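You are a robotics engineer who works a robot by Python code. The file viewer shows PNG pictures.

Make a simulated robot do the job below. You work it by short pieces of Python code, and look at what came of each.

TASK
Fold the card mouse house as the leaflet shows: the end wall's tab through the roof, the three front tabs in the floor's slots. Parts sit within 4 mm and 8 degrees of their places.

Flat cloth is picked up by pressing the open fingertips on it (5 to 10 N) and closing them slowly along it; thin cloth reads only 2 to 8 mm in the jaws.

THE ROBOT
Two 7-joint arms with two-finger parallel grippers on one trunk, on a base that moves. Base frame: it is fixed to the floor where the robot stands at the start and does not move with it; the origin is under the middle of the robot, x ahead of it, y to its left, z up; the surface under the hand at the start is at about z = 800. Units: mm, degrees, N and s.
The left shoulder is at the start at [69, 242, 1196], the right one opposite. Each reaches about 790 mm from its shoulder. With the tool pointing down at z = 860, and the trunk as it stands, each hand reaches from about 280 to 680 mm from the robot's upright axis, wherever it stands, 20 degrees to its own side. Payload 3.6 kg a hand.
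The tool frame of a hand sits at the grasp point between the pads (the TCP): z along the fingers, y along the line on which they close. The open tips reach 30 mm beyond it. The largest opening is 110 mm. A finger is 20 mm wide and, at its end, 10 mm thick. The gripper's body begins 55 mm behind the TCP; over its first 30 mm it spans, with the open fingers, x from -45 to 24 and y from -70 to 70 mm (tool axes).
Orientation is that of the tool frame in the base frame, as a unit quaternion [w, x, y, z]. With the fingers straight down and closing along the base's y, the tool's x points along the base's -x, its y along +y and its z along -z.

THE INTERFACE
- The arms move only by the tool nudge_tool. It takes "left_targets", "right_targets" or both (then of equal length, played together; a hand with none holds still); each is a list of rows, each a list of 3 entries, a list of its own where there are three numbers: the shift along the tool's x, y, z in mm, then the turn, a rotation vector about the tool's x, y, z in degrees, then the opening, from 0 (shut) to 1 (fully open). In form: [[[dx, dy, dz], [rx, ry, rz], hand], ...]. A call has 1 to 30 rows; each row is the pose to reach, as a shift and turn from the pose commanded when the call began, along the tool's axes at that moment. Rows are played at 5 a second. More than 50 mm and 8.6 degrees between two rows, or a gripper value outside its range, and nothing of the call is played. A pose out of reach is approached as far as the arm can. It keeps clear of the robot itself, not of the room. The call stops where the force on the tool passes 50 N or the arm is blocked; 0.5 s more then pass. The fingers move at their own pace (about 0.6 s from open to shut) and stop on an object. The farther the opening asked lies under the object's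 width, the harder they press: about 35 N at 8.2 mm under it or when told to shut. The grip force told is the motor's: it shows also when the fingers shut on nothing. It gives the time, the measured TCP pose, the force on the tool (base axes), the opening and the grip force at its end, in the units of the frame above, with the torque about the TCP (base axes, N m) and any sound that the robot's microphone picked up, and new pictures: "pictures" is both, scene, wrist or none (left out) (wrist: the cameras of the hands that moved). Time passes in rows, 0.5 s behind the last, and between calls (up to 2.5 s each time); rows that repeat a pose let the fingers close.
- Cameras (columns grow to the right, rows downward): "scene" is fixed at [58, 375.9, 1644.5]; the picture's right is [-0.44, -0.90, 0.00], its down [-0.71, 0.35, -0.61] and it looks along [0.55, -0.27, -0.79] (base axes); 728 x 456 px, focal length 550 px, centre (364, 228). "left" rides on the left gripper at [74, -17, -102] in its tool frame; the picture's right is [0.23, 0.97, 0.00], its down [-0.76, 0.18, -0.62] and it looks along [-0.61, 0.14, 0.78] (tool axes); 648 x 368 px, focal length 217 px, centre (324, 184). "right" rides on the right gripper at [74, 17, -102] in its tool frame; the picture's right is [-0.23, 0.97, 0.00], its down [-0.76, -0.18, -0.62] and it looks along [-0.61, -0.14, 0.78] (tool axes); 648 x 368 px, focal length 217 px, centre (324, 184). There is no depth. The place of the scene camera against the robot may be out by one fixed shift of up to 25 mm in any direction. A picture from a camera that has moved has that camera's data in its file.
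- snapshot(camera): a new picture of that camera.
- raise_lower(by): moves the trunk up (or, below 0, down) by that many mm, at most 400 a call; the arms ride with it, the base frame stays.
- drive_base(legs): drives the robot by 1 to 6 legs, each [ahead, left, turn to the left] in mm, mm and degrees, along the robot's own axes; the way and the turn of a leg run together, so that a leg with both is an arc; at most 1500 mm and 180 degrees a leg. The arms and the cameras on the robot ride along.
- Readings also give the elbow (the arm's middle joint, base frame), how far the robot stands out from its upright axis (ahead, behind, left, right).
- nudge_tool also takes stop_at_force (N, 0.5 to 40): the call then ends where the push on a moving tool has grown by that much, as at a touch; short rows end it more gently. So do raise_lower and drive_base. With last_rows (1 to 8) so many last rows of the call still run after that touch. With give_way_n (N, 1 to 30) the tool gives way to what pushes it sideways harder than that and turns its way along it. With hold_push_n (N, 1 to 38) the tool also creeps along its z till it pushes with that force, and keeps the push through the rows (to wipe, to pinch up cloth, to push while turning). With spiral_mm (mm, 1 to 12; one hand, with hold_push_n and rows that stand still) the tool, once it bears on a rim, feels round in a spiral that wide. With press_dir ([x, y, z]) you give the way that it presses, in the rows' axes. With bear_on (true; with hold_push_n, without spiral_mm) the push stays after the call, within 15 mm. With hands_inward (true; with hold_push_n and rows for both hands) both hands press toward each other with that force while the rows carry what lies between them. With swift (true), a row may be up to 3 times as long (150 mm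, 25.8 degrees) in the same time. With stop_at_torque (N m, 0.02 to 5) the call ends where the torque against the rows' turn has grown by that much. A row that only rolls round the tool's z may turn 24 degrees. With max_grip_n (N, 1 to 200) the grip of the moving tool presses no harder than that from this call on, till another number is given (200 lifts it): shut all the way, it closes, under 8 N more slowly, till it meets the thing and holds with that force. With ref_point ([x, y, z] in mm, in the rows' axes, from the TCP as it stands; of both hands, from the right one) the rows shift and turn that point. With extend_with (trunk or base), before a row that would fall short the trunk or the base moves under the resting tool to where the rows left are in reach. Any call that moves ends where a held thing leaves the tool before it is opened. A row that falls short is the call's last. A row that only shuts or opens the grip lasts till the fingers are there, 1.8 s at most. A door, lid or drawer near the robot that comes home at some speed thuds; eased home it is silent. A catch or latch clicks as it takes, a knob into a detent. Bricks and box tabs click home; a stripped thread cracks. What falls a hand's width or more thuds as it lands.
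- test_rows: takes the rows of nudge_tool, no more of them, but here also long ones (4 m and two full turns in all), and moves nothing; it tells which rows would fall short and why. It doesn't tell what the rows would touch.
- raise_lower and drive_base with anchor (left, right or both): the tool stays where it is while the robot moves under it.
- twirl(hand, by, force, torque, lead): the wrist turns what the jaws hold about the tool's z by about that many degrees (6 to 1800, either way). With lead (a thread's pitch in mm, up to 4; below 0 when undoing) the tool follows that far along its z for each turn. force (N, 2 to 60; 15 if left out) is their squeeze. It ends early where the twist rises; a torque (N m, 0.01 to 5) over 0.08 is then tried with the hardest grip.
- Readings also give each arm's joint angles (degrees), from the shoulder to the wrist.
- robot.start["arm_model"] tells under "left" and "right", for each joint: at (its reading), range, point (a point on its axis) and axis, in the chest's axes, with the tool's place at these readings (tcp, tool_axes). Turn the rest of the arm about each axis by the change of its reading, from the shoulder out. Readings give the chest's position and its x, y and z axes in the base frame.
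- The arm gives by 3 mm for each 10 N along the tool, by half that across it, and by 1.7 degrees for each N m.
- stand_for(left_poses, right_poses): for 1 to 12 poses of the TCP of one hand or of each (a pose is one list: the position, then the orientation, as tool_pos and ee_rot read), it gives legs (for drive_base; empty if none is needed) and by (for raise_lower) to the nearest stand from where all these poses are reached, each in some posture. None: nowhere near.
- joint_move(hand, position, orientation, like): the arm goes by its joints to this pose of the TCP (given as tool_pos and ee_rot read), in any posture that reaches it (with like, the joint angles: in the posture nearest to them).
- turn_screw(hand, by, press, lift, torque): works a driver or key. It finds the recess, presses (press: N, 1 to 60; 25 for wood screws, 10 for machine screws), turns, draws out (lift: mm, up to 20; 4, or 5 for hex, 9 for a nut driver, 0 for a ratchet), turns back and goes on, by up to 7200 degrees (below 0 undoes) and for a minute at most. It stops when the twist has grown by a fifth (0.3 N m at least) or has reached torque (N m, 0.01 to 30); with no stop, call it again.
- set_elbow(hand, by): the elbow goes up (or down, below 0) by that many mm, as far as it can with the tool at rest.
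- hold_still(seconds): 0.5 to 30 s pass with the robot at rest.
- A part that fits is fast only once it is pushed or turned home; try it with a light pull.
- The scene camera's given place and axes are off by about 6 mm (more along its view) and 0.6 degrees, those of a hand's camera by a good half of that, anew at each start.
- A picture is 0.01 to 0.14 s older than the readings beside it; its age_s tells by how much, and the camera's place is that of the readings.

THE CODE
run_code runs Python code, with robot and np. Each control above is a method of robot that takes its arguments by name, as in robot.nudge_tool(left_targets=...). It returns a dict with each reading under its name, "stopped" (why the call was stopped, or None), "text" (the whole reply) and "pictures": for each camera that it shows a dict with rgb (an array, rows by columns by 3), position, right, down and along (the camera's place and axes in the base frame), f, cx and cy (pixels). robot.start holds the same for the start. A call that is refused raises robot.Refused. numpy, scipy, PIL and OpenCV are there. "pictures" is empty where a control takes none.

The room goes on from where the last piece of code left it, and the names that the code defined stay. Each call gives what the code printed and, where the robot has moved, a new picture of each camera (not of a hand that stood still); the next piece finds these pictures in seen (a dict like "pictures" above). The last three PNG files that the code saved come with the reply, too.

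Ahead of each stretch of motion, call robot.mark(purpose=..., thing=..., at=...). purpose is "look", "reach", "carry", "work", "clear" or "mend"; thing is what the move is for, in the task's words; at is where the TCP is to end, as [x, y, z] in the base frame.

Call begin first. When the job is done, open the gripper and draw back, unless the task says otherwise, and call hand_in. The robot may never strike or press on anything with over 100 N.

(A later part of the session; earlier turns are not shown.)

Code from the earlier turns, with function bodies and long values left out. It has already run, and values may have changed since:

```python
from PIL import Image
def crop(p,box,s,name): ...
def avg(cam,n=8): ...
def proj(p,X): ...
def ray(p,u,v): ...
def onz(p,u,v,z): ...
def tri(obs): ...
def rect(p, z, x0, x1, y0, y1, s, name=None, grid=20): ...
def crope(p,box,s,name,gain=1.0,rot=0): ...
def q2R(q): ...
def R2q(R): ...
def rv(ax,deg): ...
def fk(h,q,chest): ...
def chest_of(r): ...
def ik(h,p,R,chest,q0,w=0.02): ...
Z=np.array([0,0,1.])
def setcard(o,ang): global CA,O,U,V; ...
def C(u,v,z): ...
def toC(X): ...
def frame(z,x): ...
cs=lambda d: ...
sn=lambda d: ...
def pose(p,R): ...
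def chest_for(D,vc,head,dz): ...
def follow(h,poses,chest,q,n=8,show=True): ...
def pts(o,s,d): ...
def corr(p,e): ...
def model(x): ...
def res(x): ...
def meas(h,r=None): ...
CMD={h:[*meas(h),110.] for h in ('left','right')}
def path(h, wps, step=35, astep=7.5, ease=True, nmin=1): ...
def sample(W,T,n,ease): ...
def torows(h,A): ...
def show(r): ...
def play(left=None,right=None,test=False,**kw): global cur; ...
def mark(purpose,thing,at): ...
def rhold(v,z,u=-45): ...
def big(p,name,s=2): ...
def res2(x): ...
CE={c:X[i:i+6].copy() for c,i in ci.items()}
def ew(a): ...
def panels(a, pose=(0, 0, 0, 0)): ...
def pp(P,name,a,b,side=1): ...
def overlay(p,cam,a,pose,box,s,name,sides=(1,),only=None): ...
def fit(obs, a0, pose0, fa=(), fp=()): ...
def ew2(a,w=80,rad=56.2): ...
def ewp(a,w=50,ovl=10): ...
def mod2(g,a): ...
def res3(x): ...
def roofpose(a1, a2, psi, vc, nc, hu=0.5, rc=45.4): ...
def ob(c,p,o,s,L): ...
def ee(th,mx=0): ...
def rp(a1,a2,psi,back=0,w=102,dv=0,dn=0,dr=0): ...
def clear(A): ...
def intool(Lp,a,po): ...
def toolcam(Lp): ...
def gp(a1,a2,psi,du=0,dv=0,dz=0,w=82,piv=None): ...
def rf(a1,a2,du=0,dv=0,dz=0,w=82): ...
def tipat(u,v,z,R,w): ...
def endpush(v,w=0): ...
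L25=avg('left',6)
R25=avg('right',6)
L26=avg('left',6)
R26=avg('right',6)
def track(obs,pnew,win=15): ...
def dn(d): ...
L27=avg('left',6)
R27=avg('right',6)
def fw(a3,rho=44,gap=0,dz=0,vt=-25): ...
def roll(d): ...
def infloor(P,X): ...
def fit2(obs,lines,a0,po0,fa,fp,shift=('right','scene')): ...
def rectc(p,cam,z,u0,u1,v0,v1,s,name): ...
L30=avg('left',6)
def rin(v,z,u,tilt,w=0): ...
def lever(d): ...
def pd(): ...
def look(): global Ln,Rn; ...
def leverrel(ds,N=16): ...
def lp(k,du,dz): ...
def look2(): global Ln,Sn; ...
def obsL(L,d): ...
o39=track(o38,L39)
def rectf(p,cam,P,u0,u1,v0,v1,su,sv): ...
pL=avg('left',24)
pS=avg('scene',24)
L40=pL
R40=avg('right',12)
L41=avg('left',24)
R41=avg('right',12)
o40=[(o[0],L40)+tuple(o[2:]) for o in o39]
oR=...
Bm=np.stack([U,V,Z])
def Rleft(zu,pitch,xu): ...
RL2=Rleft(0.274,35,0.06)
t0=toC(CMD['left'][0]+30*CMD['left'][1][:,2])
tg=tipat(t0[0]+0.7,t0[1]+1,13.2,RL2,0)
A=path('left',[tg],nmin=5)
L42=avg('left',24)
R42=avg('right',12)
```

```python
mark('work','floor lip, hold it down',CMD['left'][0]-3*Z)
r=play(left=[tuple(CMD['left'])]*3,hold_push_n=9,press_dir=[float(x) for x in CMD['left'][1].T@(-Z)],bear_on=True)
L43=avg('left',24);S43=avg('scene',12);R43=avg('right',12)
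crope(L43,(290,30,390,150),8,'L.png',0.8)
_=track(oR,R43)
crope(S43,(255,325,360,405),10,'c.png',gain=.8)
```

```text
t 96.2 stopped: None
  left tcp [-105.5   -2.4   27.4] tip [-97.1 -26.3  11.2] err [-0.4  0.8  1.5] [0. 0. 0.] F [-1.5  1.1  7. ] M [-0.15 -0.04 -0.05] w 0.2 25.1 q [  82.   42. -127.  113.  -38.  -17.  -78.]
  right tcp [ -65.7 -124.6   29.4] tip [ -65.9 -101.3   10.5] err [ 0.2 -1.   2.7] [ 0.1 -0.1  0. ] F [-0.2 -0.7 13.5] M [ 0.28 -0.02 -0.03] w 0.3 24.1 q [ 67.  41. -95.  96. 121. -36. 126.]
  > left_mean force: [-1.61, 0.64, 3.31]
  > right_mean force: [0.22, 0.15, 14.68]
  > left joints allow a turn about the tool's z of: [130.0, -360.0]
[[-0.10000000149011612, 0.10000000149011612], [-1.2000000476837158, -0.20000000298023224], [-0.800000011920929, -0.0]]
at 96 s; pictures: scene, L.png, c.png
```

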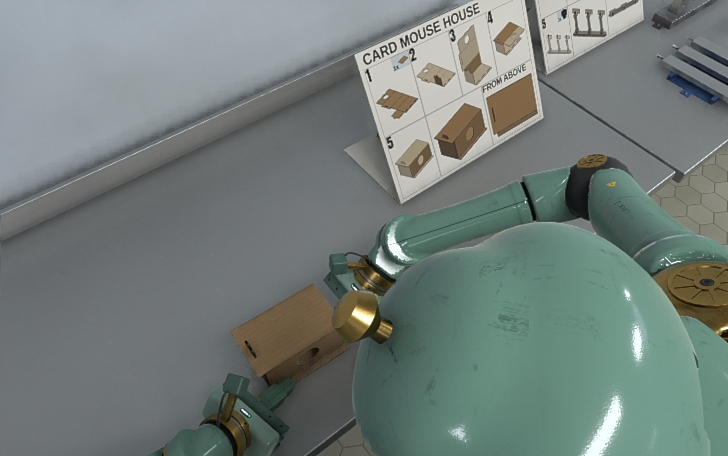

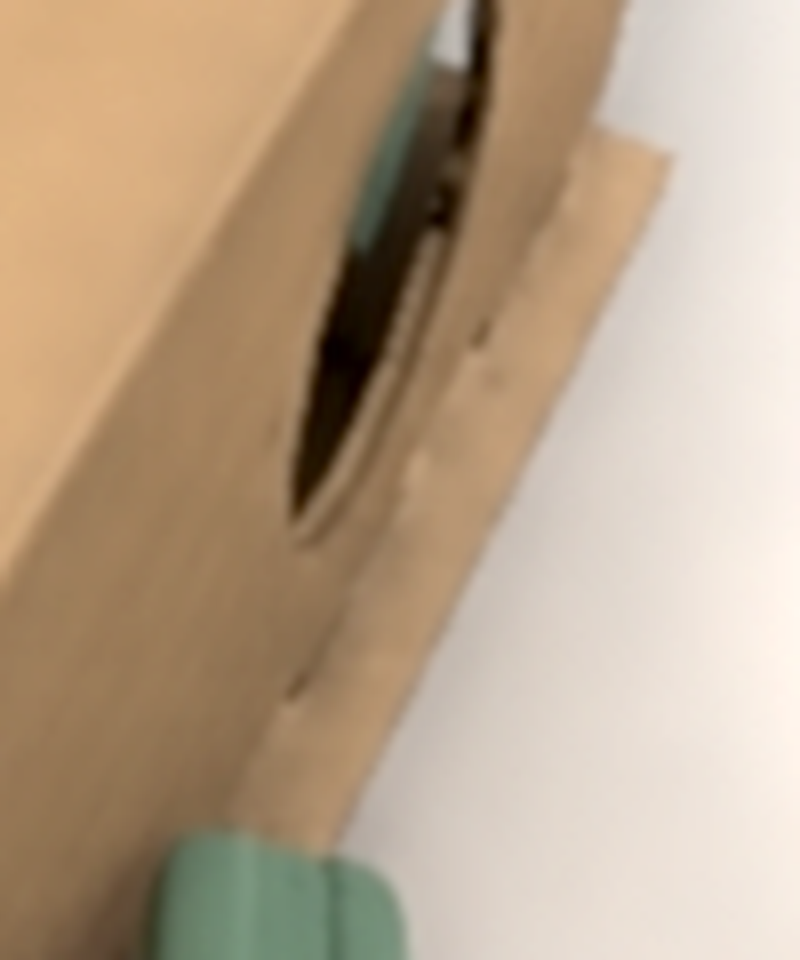

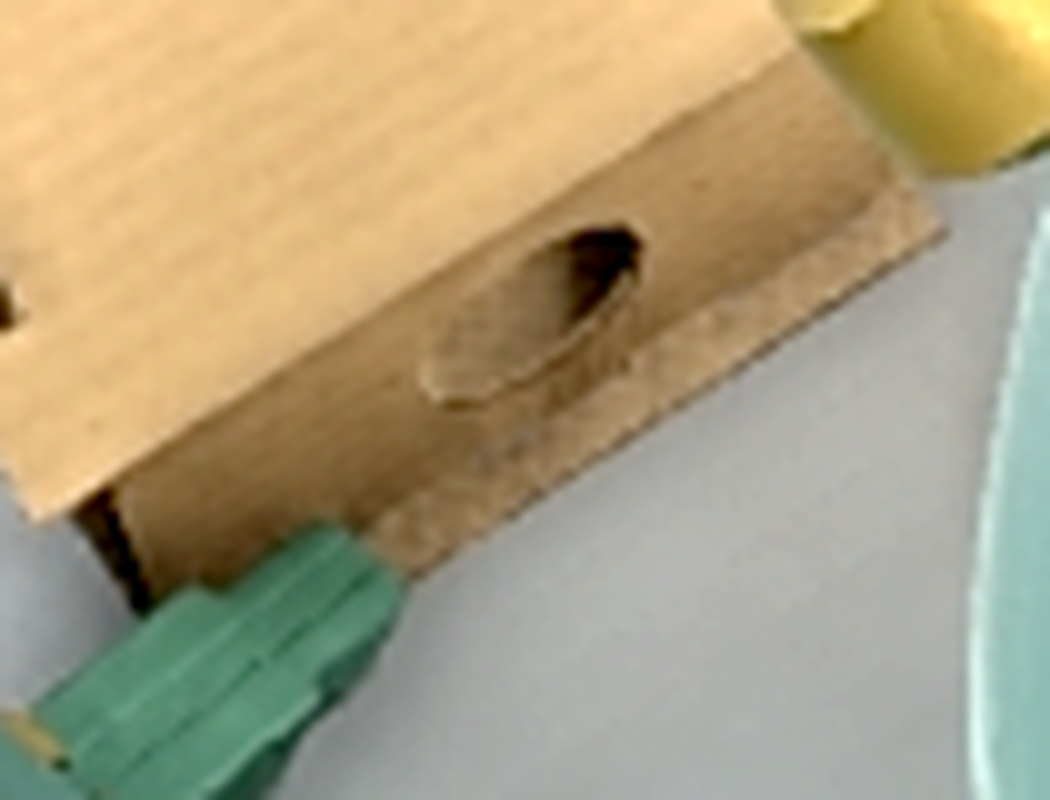

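```python
pm,Rm=meas('right');CMD['right']=[pm-3.5*Z,CMD['right'][1],0]
print(toC(pm+30*Rm[:,2]-10*Rm[:,0]))
W_=[rin(-108,6,-66,38),rin(-123,10,-65,36),rin(-144,18,-65,35),rin(-162,36,-66,35),rin(-168,60,-68,35),rin(-158,80,-70,35),rin(-125,87,-72,35),rin(-90,84,-74,35),rin(-76,75,-74,35)]
A=path('right',W_,step=20);print(len(A))
for p_,R_,w_ in A: print(toC(p_+30*R_[:,2]-10*R_[:,0]).round(),end=' ')
t=play(right=A,test=True)
if 'every row is in reach' in t['text']:
    mark('reach','roof, over the front wall',A[-1][0])
    r=play(right=A)
    L44=avg('left',16);S44=avg('scene',8);R44=avg('right',8)
    crope(L44,(290,30,390,150),8,'L.png',0.8)
    crope(L44,(40,0,380,240),4,'b.png',gain=.6)
```

```text
[ -66.0337243  -107.60592108    2.70483647]
12
[ -66. -112.    7.] [ -65. -129.   12.] [ -65. -146.   20.] [ -66. -159.   33.] [ -67. -165.   49.] [ -69. -165.   66.] [ -70. -155.   81.] [ -71. -137.   84.] [ -72. -119.   86.] [ -73. -101.   85.] [-74. -84.  80.] [-74. -76.  75.] every row is in reach
t 99.1 stopped: None
  left tcp [-105.1   -2.9   27.2] tip [-96.8 -26.8  11. ] err [-0.   0.3  1.3] [-0.1 -0.  -0.2] F [-2.5 -0.6  8.1] M [-0.17 -0.04 -0.05] w 0.2 25.8 q [  81.   42. -126.  113.  -38.  -17.  -78.]
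  right tcp [-75.1 -93.8  98.7] tip [-75.2 -69.4  81.3] err [-1.1  1.  -1.7] [-0.6  0.3  0.1] F [-0.1 -0.7 -0.3] M [ 0.01  0.02 -0.01] w 0.3 24.3 q [ 73.  42. -94. 106. 115. -35. 139.]
  > right joints allow a turn about the tool's z of: [80.0, -320.0]
at 99 s; pictures: scene, right, L.png, b.png
```

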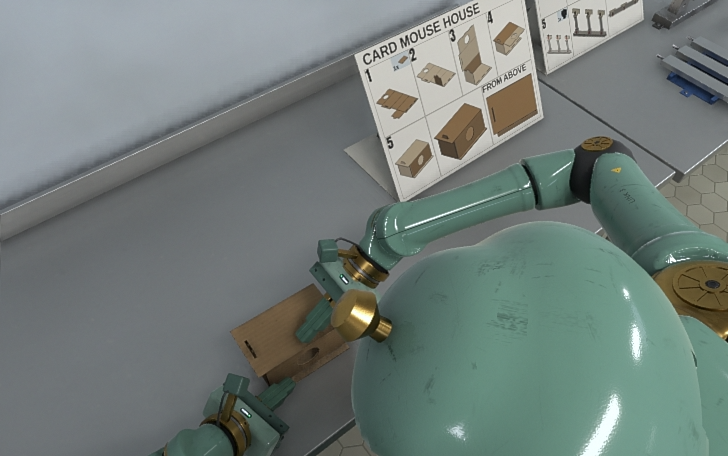

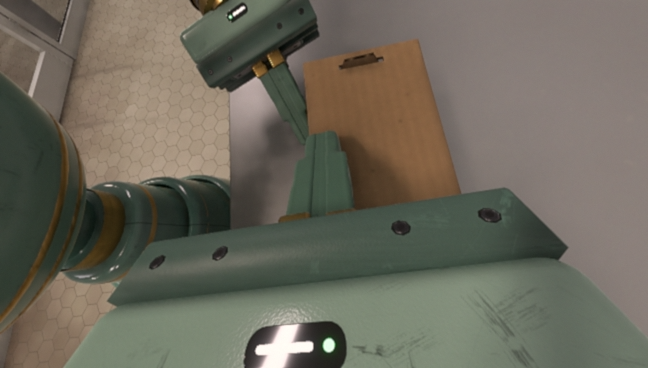

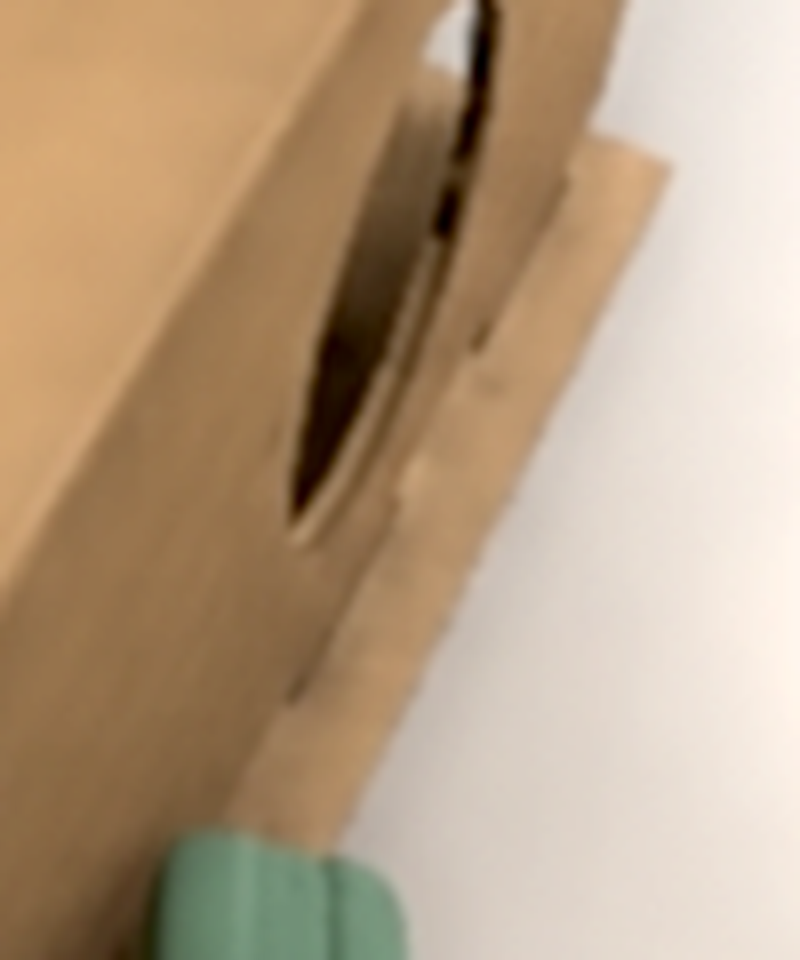

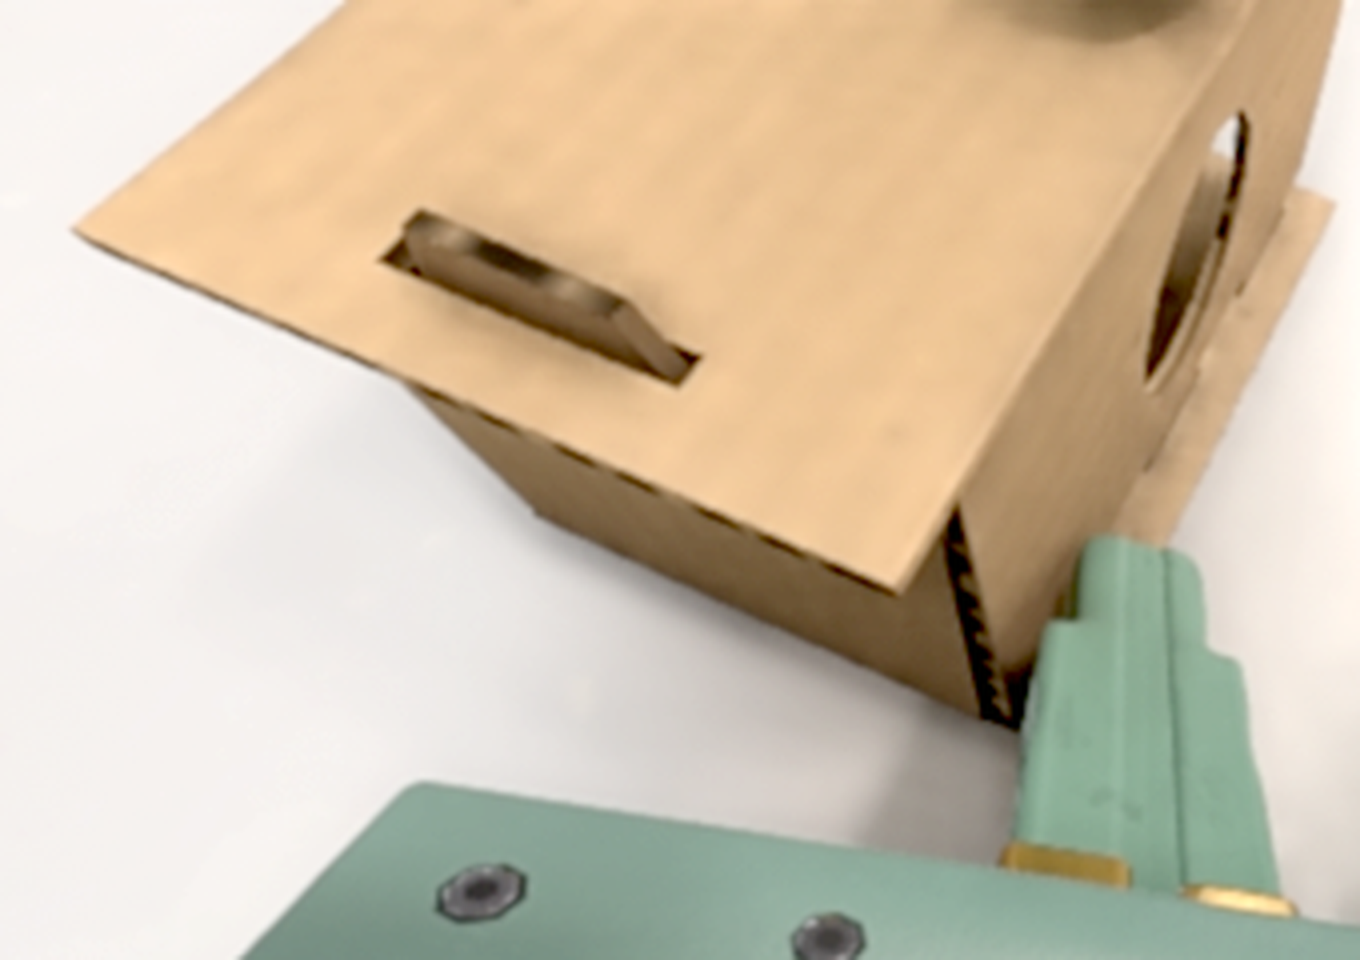

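```python
A=[rin(-76,z,-74,35) for z in [73,71.5,70.3,69.3,68.3,67.4,66.6,65.8,65.0,64.3,63.6]]
mark('work','roof, press the front tabs into the slots',A[-1][0])
r=play(right=A,stop_at_force=8)
pm,Rm=meas('right');print('corner',toC(pm+30*Rm[:,2]-10*Rm[:,0]))
L45=avg('left',16);S45=avg('scene',8);R45=avg('right',8)
o44=obsL(L44,[(378,260),(705,355),(680,387),(72,230),(420,210),(625,298),(537,515),(897,592),(985,718),(1336,203)])
o45=track(o44,L45)
crope(L45,(290,30,390,150),8,'L.png',0.8)
crope(L45,(40,0,380,240),4,'b.png',gain=.6)
```

```text
t 101.2 stopped: stopped in row 8 (right hand): the force on the tool changed by as much as was asked; the commanded pose now lies on the row's line, as far along as the tool got
  left tcp [-105.2   -2.7   27.1] tip [-96.9 -26.6  10.9] err [-0.1  0.5  1.2] [-0.1 -0.  -0.2] F [-3.7 -1.2 10.1] M [-0.19 -0.04 -0.06] w 0.2 25.5 q [  81.   42. -126.  113.  -38.  -17.  -78.]
  right tcp [-75.3 -94.1  93.9] tip [-75.3 -69.6  76.6] err [-0.1 -0.1  0.2] [0. 0. 0.] F [-0.7  0.   1. ] M [ 0.04 -0.03  0.02] w 0.3 24.2 q [ 72.  42. -93. 106. 116. -35. 137.]
  > right joints allow a turn about the tool's z of: [80.0, -320.0]
  > heard: click, click, click
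  > stopped in row 8 (right hand): the force on the tool changed by as much as was asked; the commanded pose now lies on the row's line, as far along as the tool got
corner [-75.35179086 -75.35815185  68.42847543]
[[4.699999809265137, 3.4000000953674316], [5.199999809265137, 5.300000190734863], [5.400000095367432, 5.099999904632568], [3.4000000953674316, 1.2999999523162842], [-0.0, -0.20000000298023224], [-0.6000000238418579, -0.699999988079071], [0.20000000298023224, 0.0], [4.800000190734863, 5.300000190734863], [0.0, -0.20000000298023224], [-0.20000000298023224, -0.4000000059604645]]
at 101 s; pictures: scene, right, L.png, b.png
```

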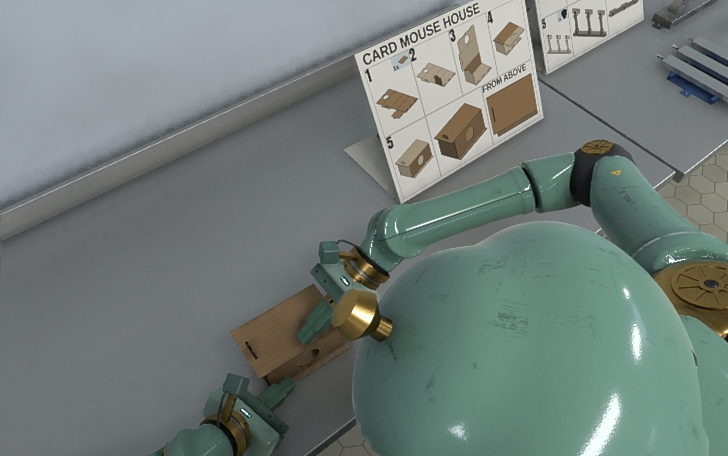

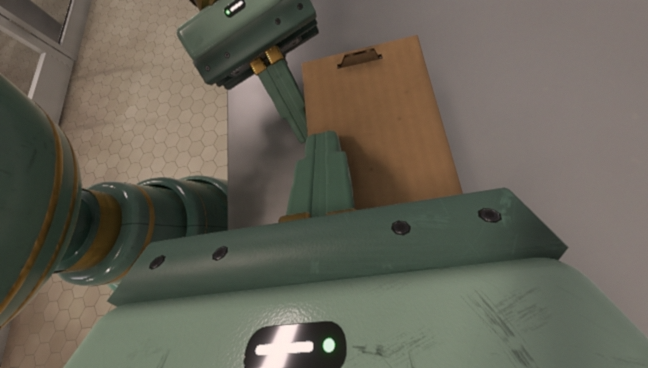

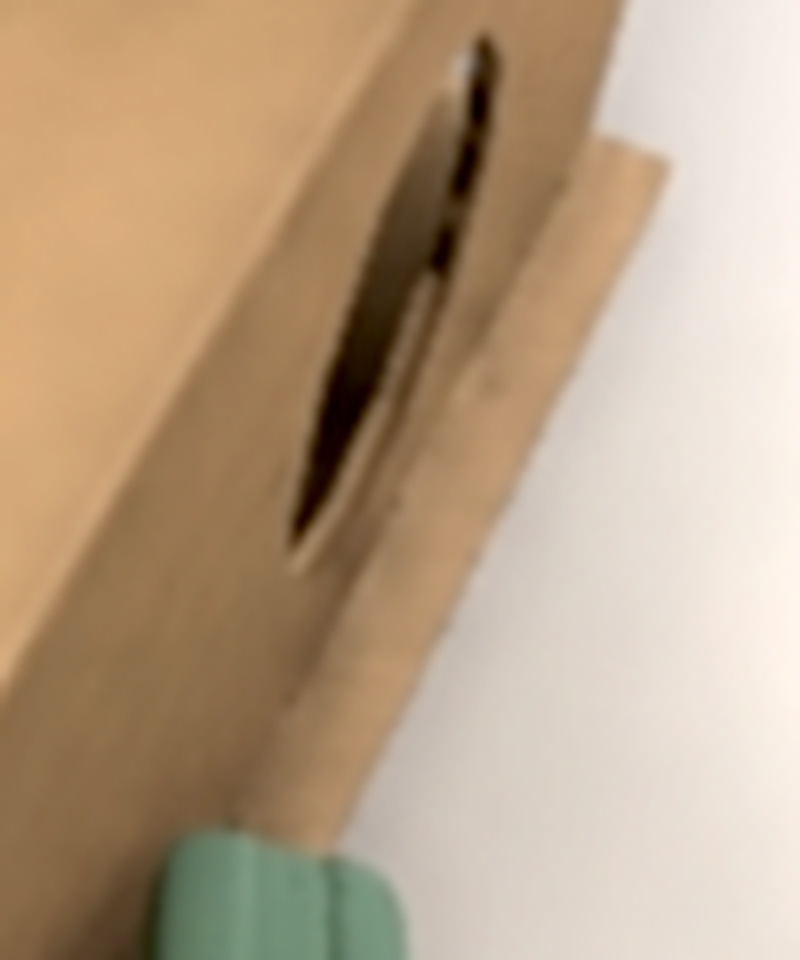

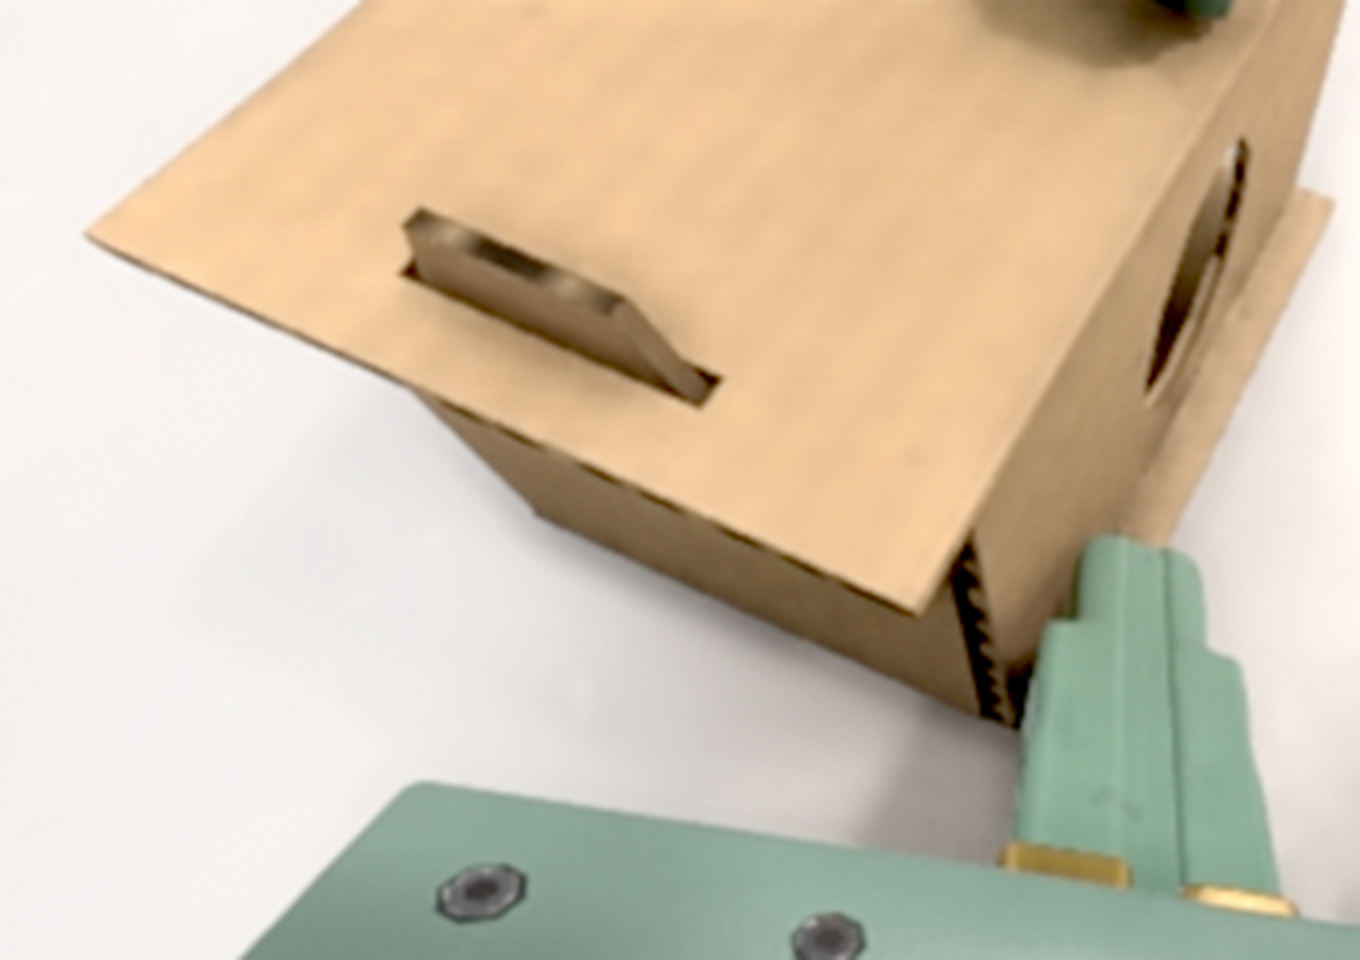

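```python
mark('work','roof, press the tabs home',CMD['right'][0]-1.5*Z)
r=play(right=[tuple(CMD['right'])]*4,hold_push_n=13,press_dir=pd(),bear_on=True)
pm,Rm=meas('right');print('corner',toC(pm+30*Rm[:,2]-10*Rm[:,0]))
L46=avg('left',16);S46=avg('scene',8);R46=avg('right',8)
o46=track(o45,L46)
a46,po46=fit(o46,[90,90,90,90],[4,-1.5,-1.4,0,0,0],fa=(0,1,2),fp=(0,1,2,3,4,5))
crope(L46,(40,0,380,240),4,'b.png',gain=.6)
```

```text
t 102.2 stopped: None
  left tcp [-105.3   -2.7   27.2] tip [-97.  -26.6  11. ] err [-0.2  0.5  1.3] [-0.1 -0.  -0.2] F [-2.3 -0.  10.6] M [-0.21 -0.05 -0.01] w 0.2 25.1 q [  81.   42. -126.  113.  -38.  -17.  -78.]
  right tcp [-75.3 -94.6  92.4] tip [-75.3 -69.9  75.4] err [ 0.  -1.   2.6] [0. 0. 0.] F [ 0.1 -0.3 13.2] M [ 0.28  0.   -0.01] w 0.3 24.3 q [ 71.  42. -93. 105. 116. -35. 136.]
  > left_mean force: [-2.17, -0.6, 9.81]
  > right_mean force: [-0.29, -0.34, 10.06]
  > right joints allow a turn about the tool's z of: [80.0, -320.0]
corner [-75.27546565 -75.52111021  67.18738314]
[[-0.4000000059604645, 0.0], [-0.699999988079071, -0.30000001192092896], [-0.8999999761581421, -0.20000000298023224], [0.30000001192092896, 0.4000000059604645], [-0.4000000059604645, 0.0], [-0.800000011920929, -0.10000000149011612], [0.10000000149011612, 0.10000000149011612], [-1.399999976158142, -0.699999988079071], [-0.30000001192092896, -0.10000000149011612], [0.20000000298023224, -0.10000000149011612]]
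angles [90.1 89.9 89.3 90. ] pose [ 5.  -0.6 -1.8  3.1  0.  -0.8] res [ 1.4  1.2 -0.6  1.  -0.2  0.5 -0.  -0.4 -1.3 -1.1  1.3  0.9 -1.4 -0.5
 -0.5 -2.1  0.6  1.1  0.7 -0.4]
at 102 s; pictures: scene, b.png
```

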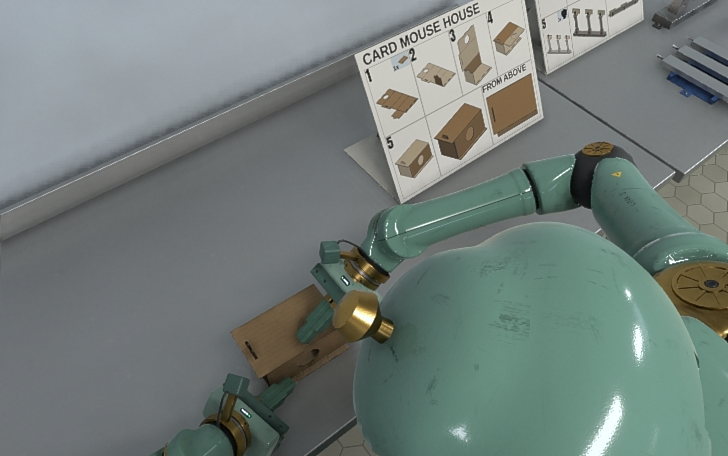

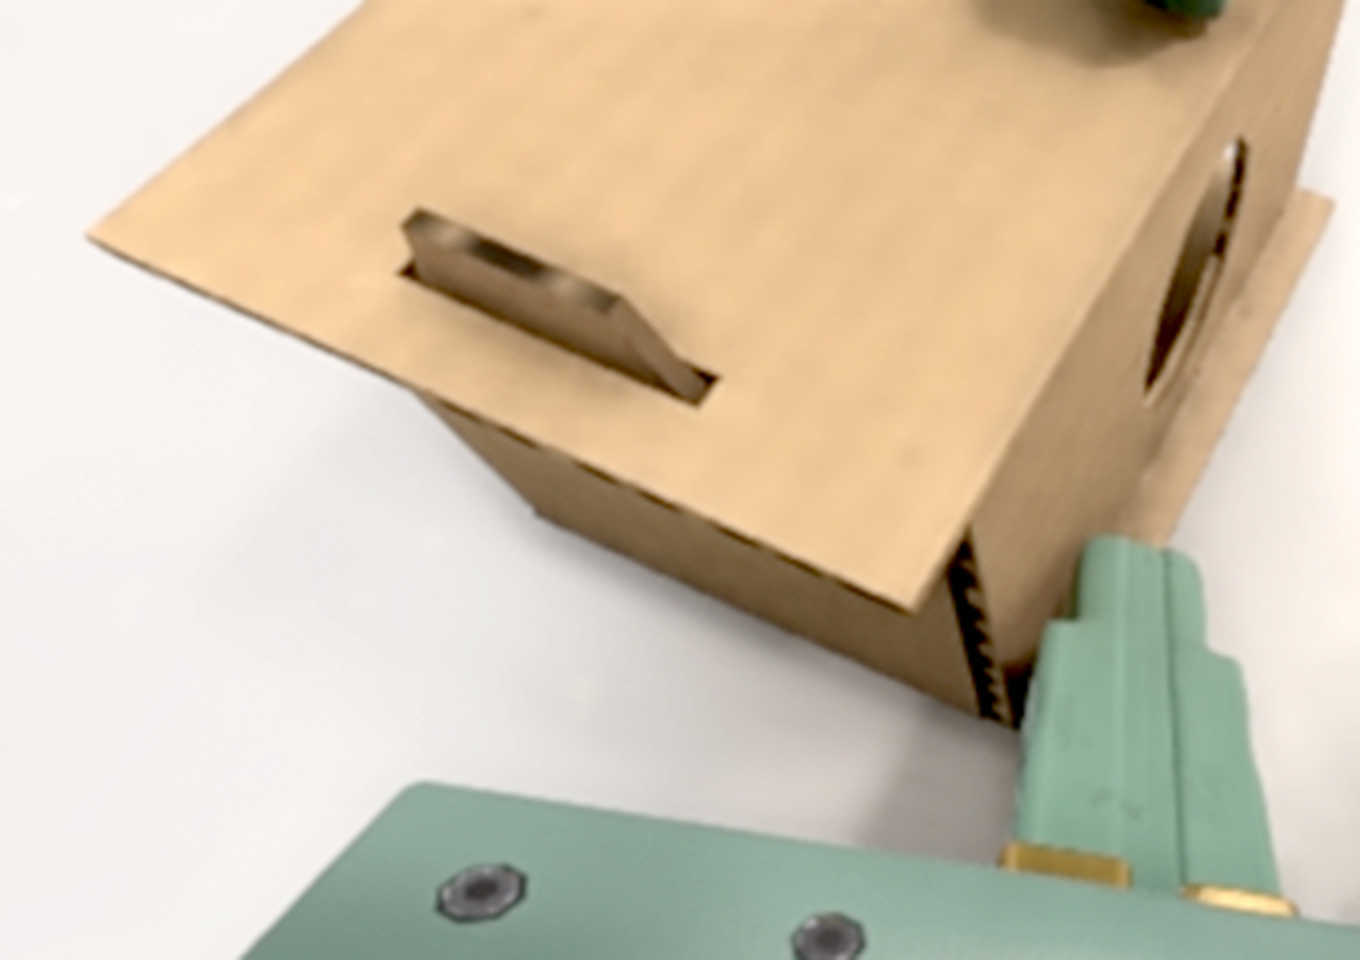

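```python
def tabcrop(p,cam,hw=34,hh=22,s=9):
    c=proj(corr(p,CE[cam]),C(-43,0,69)).astype(int)
    x0_,y0_=max(c[0]-hw,0),max(c[1]-hh,0)
    a=p['rgb'][y0_:y0_+2*hh,x0_:x0_+2*hw].astype(float)
    if a.shape[:2]!=(2*hh,2*hw): return np.zeros((2*hh*s,2*hw*s,3),np.uint8)
    lo,hi=np.percentile(a,.5),np.percentile(a,99.5);a=(np.clip((a-lo)/(hi-lo),0,1)**.7*255).astype(np.uint8)
    print(cam,toC(np.array(p['position'])).round())
    return np.array(Image.fromarray(a).resize((2*hw*s,2*hh*s),Image.LANCZOS))
R46=avg('right',16)
ims=[tabcrop(p,'right') for p in (R25,R26,R27,R44,R45,R46)]
Image.fromarray(np.vstack([np.hstack(ims[:3]),np.hstack(ims[3:])])).save('a.png')
ims=[tabcrop(p,'left',60,40,5) for p in (L25,L26,L27,L30,L44,L46)]
Image.fromarray(np.vstack([np.hstack(ims[:3]),np.hstack(ims[3:])])).save('b.png')
```

```text
right [ -12. -137.  227.]
right [ -13. -137.  230.]
right [ -15. -136.  210.]
right [ -58. -135.  217.]
right [ -58. -134.  211.]
right [ -58. -136.  210.]
left [-30. 104. 158.]
left [-29. 102. 156.]
left [-29. 103. 156.]
left [-118.   57.  177.]
left [-113.   43.  146.]
left [-114.   43.  146.]
at 102 s; pictures: a.png, b.png
```

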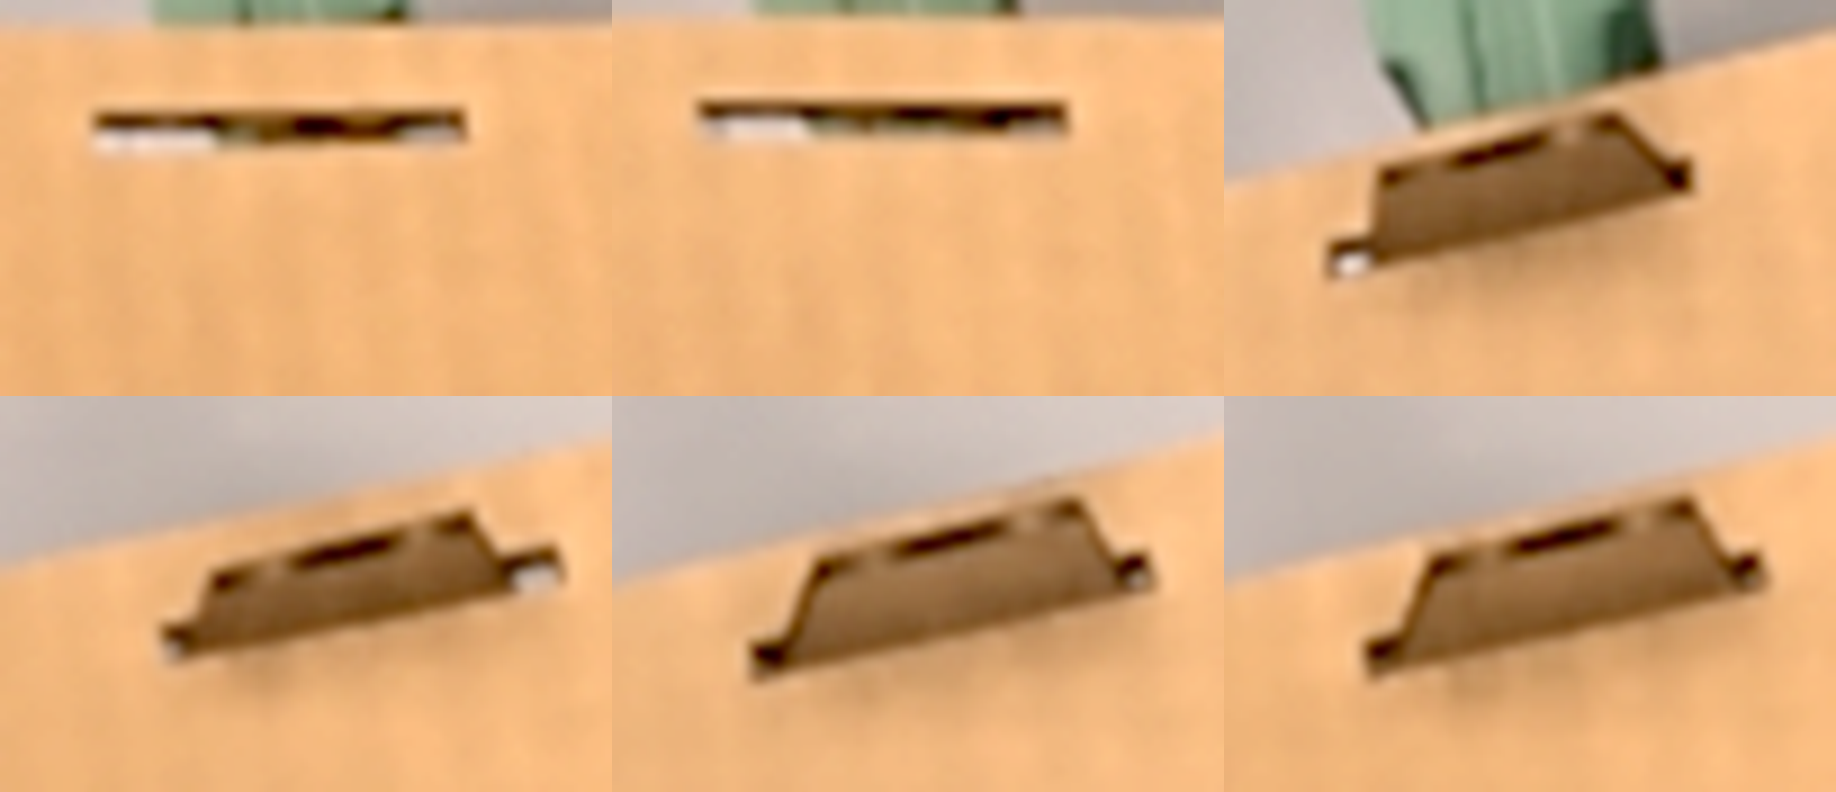

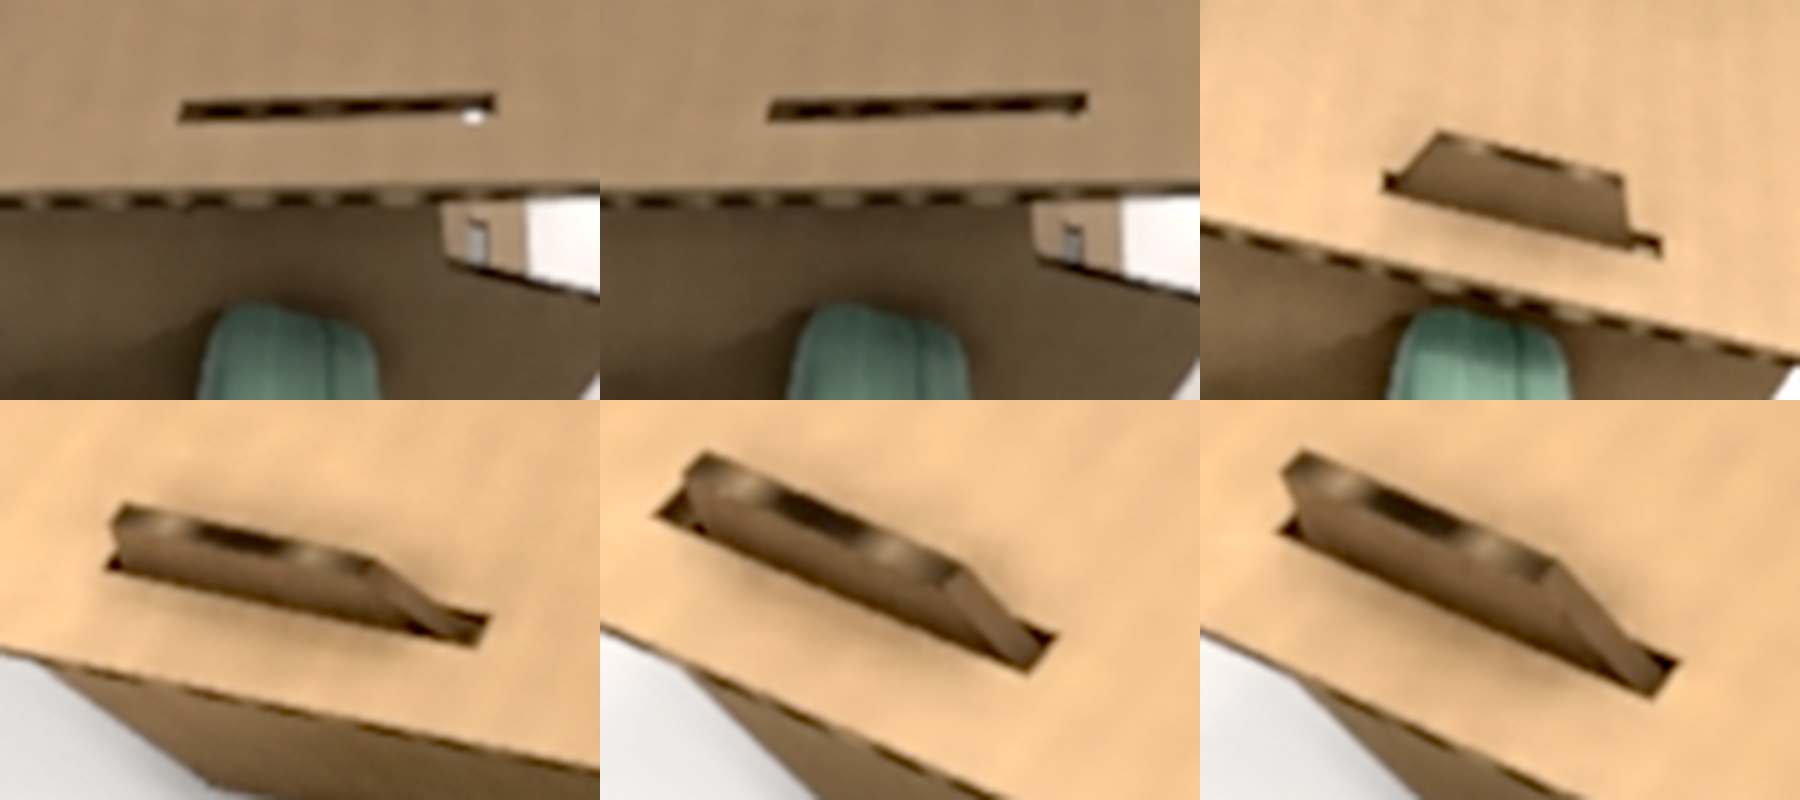

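```python
pm,Rm=meas('left');CMD['left']=[pm-2*Z,CMD['left'][1],0]
RL3=CMD['left'][1]
W_=[tipat(-101,-25,17,RL3,0),tipat(-120,-5,35,RL3,0),tipat(-138,25,52,RL3,20),tipat(-150,55,70,RL3,70)]
A=path('left',W_,step=18);clear(A)
t=play(left=A,test=True)
if 'every row is in reach' in t['text']:
    mark('clear','card mouse house',A[-1][0])
    r=play(left=A)
    L47=avg('left',24);S47=avg('scene',24);R47=avg('right',8)
    crope(L47,(150,0,380,150),6,'b.png',gain=.6)
    crope(S47,(225,275,365,400),8,'c.png',gain=.8)
```

```text
tip [-101.  -24.   17.] tipminz 8.0 body minz 18 minv 12 cam [-118.   48.  162.] wrist [-163.  150.  136.]
tip [-111.  -14.   27.] tipminz 17.1 body minz 27 minv 22 cam [-128.   58.  171.] wrist [-172.  160.  145.]
tip [-121.   -4.   35.] tipminz 26.0 body minz 36 minv 32 cam [-137.   68.  180.] wrist [-182.  171.  154.]
tip [-128.    9.   43.] tipminz 32.8 body minz 43 minv 45 cam [-145.   81.  187.] wrist [-190.  183.  161.]
tip [-136.   22.   50.] tipminz 39.6 body minz 51 minv 58 cam [-152.   94.  194.] wrist [-197.  196.  169.]
tip [-142.   35.   58.] tipminz 46.4 body minz 58 minv 71 cam [-159.  107.  202.] wrist [-203.  210.  177.]
tip [-147.   48.   66.] tipminz 53.3 body minz 66 minv 84 cam [-164.  121.  210.] wrist [-209.  223.  185.]
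tip [-150.   55.   70.] tipminz 56.7 body minz 71 minv 91 cam [-167.  127.  214.] wrist [-211.  230.  189.]
every row is in reach
t 104.2 stopped: None
  left tcp [-157.9   78.    86. ] tip [-149.6   54.3   69.6] err [ 0.4 -0.8 -0.2] [0.3 0.4 0.2] F [-0.1 -0.1 -0.2] M [ 0.03 -0.02  0.03] w 70.3 0.0 q [  94.   64. -138.  131.  -40.  -11.  -85.]
  right tcp [-74.6 -95.4  91.6] tip [-74.6 -70.7  74.5] err [ 0.8 -1.8  1.8] [-0.2  0.1  0. ] F [-0.1 -0.7 11.9] M [ 0.26 -0.01  0.  ] w 0.3 24.5 q [ 71.  42. -93. 105. 116. -35. 136.]
  > left joints allow a turn about the tool's z of: [110.0, -360.0]
at 104 s; pictures: scene, left, b.png, c.png
```

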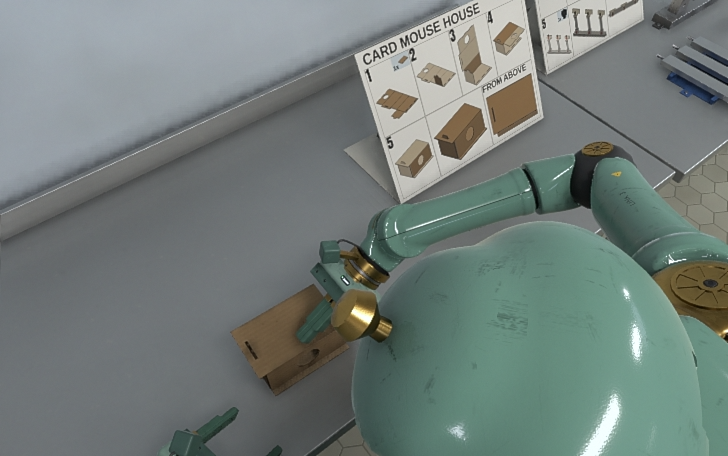

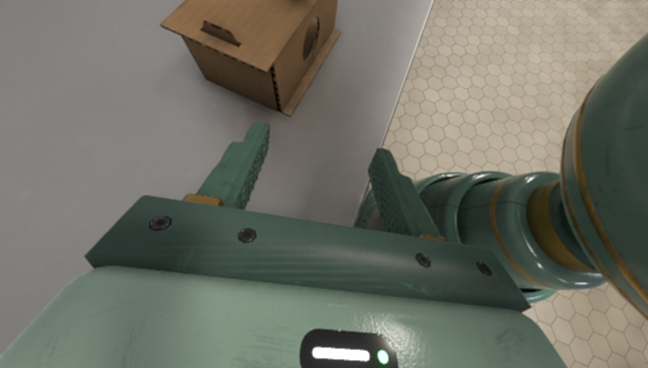

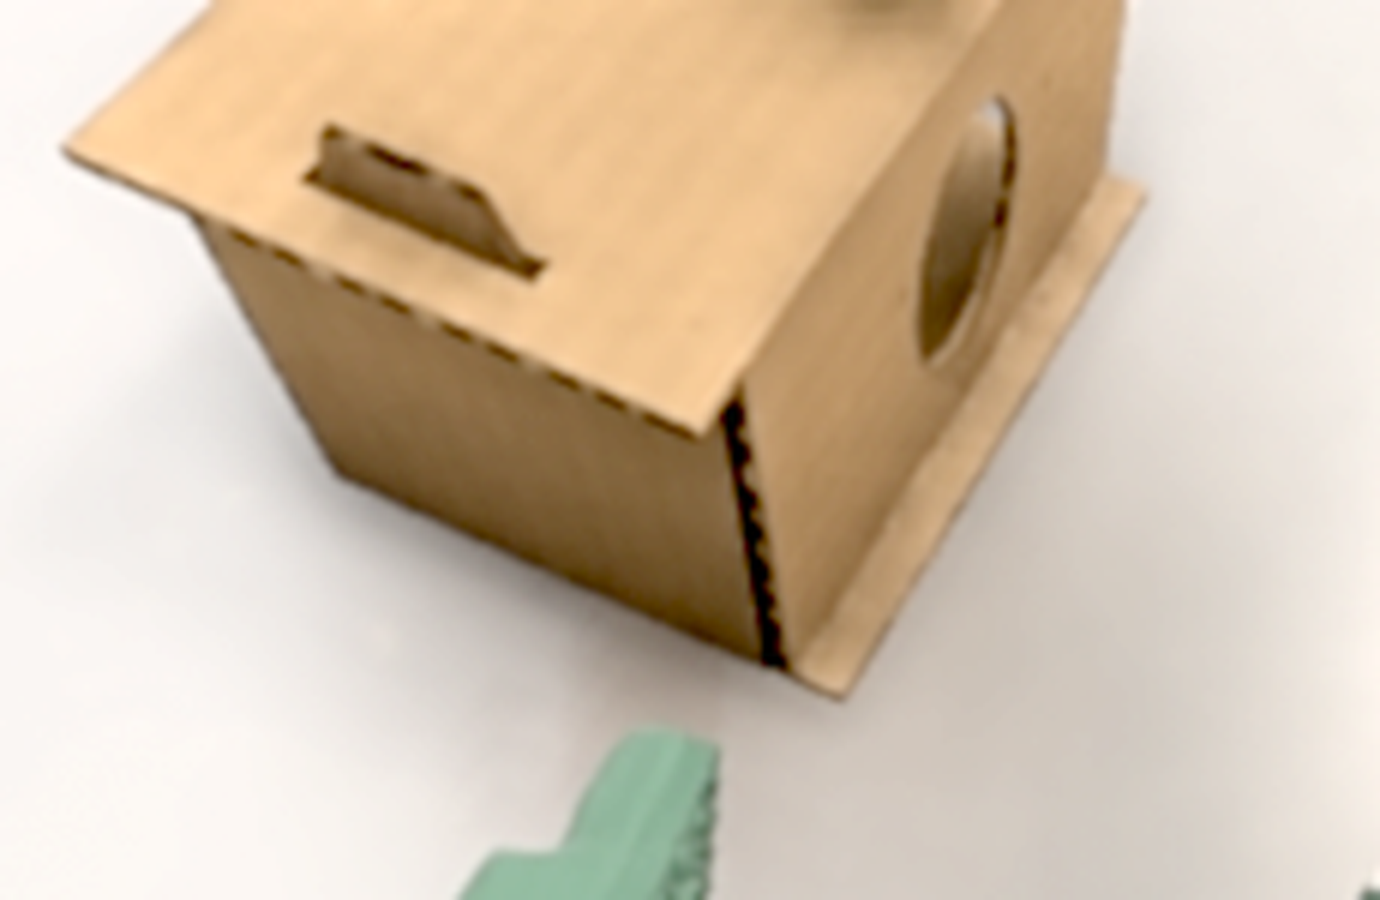

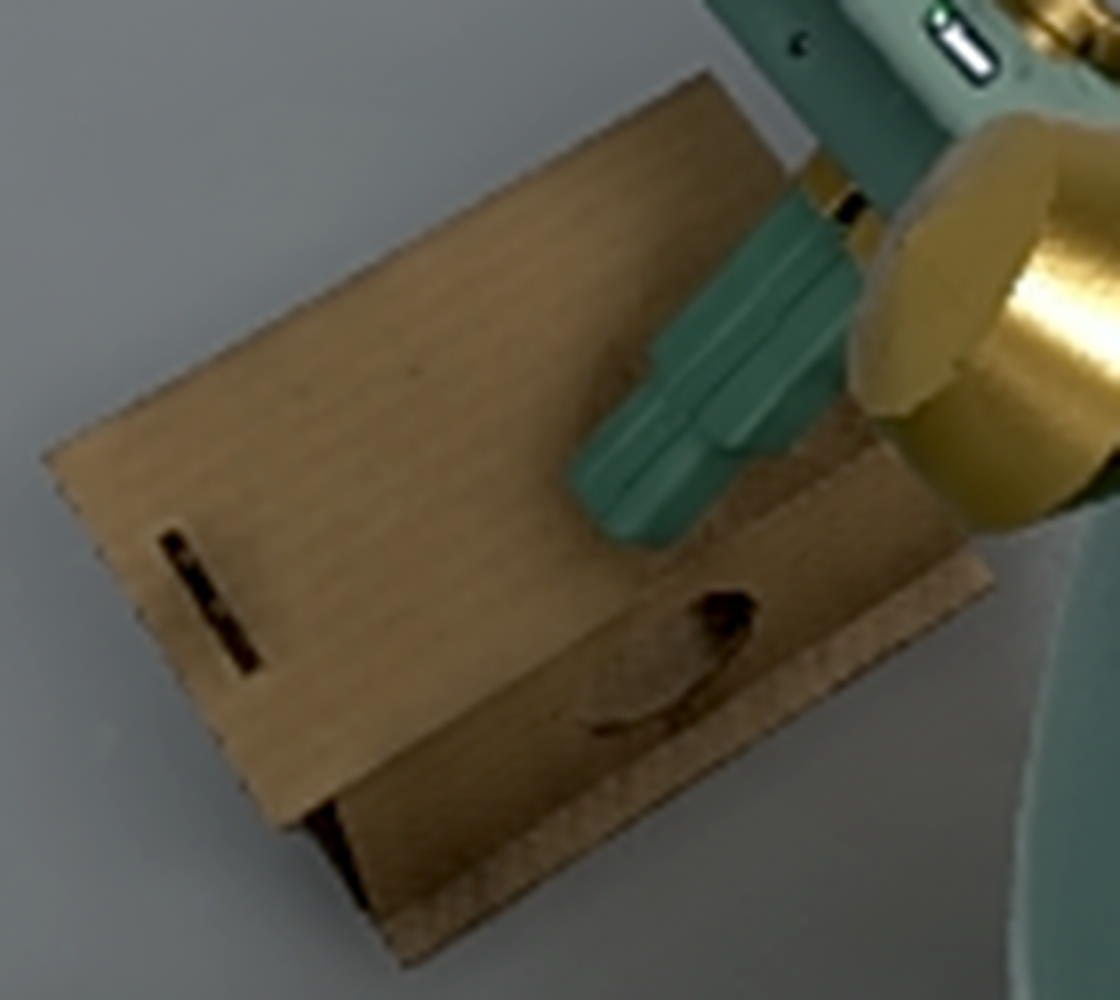

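```python
o47=ob('left',L47,(150,0),6,[('roof',28.6,1.8,-1,302,180),('roof',62.4,-2.2,-1,549,262),('roof',62.4,1.8,-1,533,283),('roof',0,11.3,-1,60,148),('end',73.5,-34.35,1,330,123),('end',73.5,-56.35,1,481,186),('floor',0,0,-1,336,476),('roof',90.7,11.3,-1,700,431),('floor',-101.9,0,1,843,694),('floor',-101.9,-140,1,1149,192),('front',61.9,0,-1,791,669),('front',61.9,-140,-1,1106,175)])
pm,Rm=meas('right');CMD['right']=[pm-3*Z,CMD['right'][1],0]
W_=[rin(-77,76,-74,35,0),rin(-95,98,-70,35,10),rin(-130,120,-62,35,40),rin(-165,135,-55,35,70)]
A=path('right',W_,step=20)
t=play(right=A,test=True)
if 'every row is in reach' in t['text']:
    mark('clear','card mouse house',A[-1][0])
    r=play(right=A)
    L48=avg('left',24);S48=avg('scene',24);R48=avg('right',16)
    o48=track(o47,L48)
    a48,po48=fit(o48,[90,90,90,90],[4,-1.5,-1.4,0,0,0],fa=(0,1,2,3),fp=(0,1,2,3,4,5))
    crope(L48,(150,0,380,150),6,'b.png',gain=.6)
    crope(S48,(225,275,365,400),8,'c.png',gain=.8)
    crope(S48,(350,0,550,205),6,'a.png',gain=1)
```

```text
every row is in reach
t 106.0 stopped: None
  left tcp [-157.1   78.1   85.5] tip [-148.9   54.3   69.2] err [ 1.3 -0.8 -0.7] [ 0.2  0.5 -0.1] F [ 0.1 -0.7  1. ] M [-0.03 -0.    0.03] w 70.3 0.0 q [  94.   63. -138.  131.  -40.  -11.  -85.]
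  right tcp [ -55.8 -182.8  160.2] tip [ -55.8 -158.5  142.6] err [-0.8  1.1 -0.2] [-0.8  0.1 -0.1] F [ 0.1  0.3 -0.1] M [ 0.    0.01 -0.03] w 70.0 0.0 q [ 77.  56. -86. 108. 134. -50. 132.]
  > right joints allow a turn about the tool's z of: [70.0, -330.0]
[[0.30000001192092896, 0.0], [0.30000001192092896, 0.0], [0.30000001192092896, 0.0], [-0.0, -0.0], [0.20000000298023224, 0.10000000149011612], [0.20000000298023224, 0.10000000149011612], [0.10000000149011612, 0.20000000298023224], [0.30000001192092896, -0.0], [0.4000000059604645, 0.20000000298023224], [0.10000000149011612, 0.4000000059604645], [0.5, 0.4000000059604645], [0.30000001192092896, 0.20000000298023224]]
angles [89.3 89.2 91.3 88.8] pose [ 4.1 -0.9 -1.5  1.9  0.7 -0.1] res [ 0.   0.6  0.3  0.6  0.2  0.5  0.5 -0.7 -0.6 -0.4  0.6  0.4 -0.5  0.
 -0.8 -1.3  0.3  0.2  0.2 -0.4  0.   0.6 -0.3 -0.2]
at 106 s; pictures: scene, right, b.png, c.png, a.png
```

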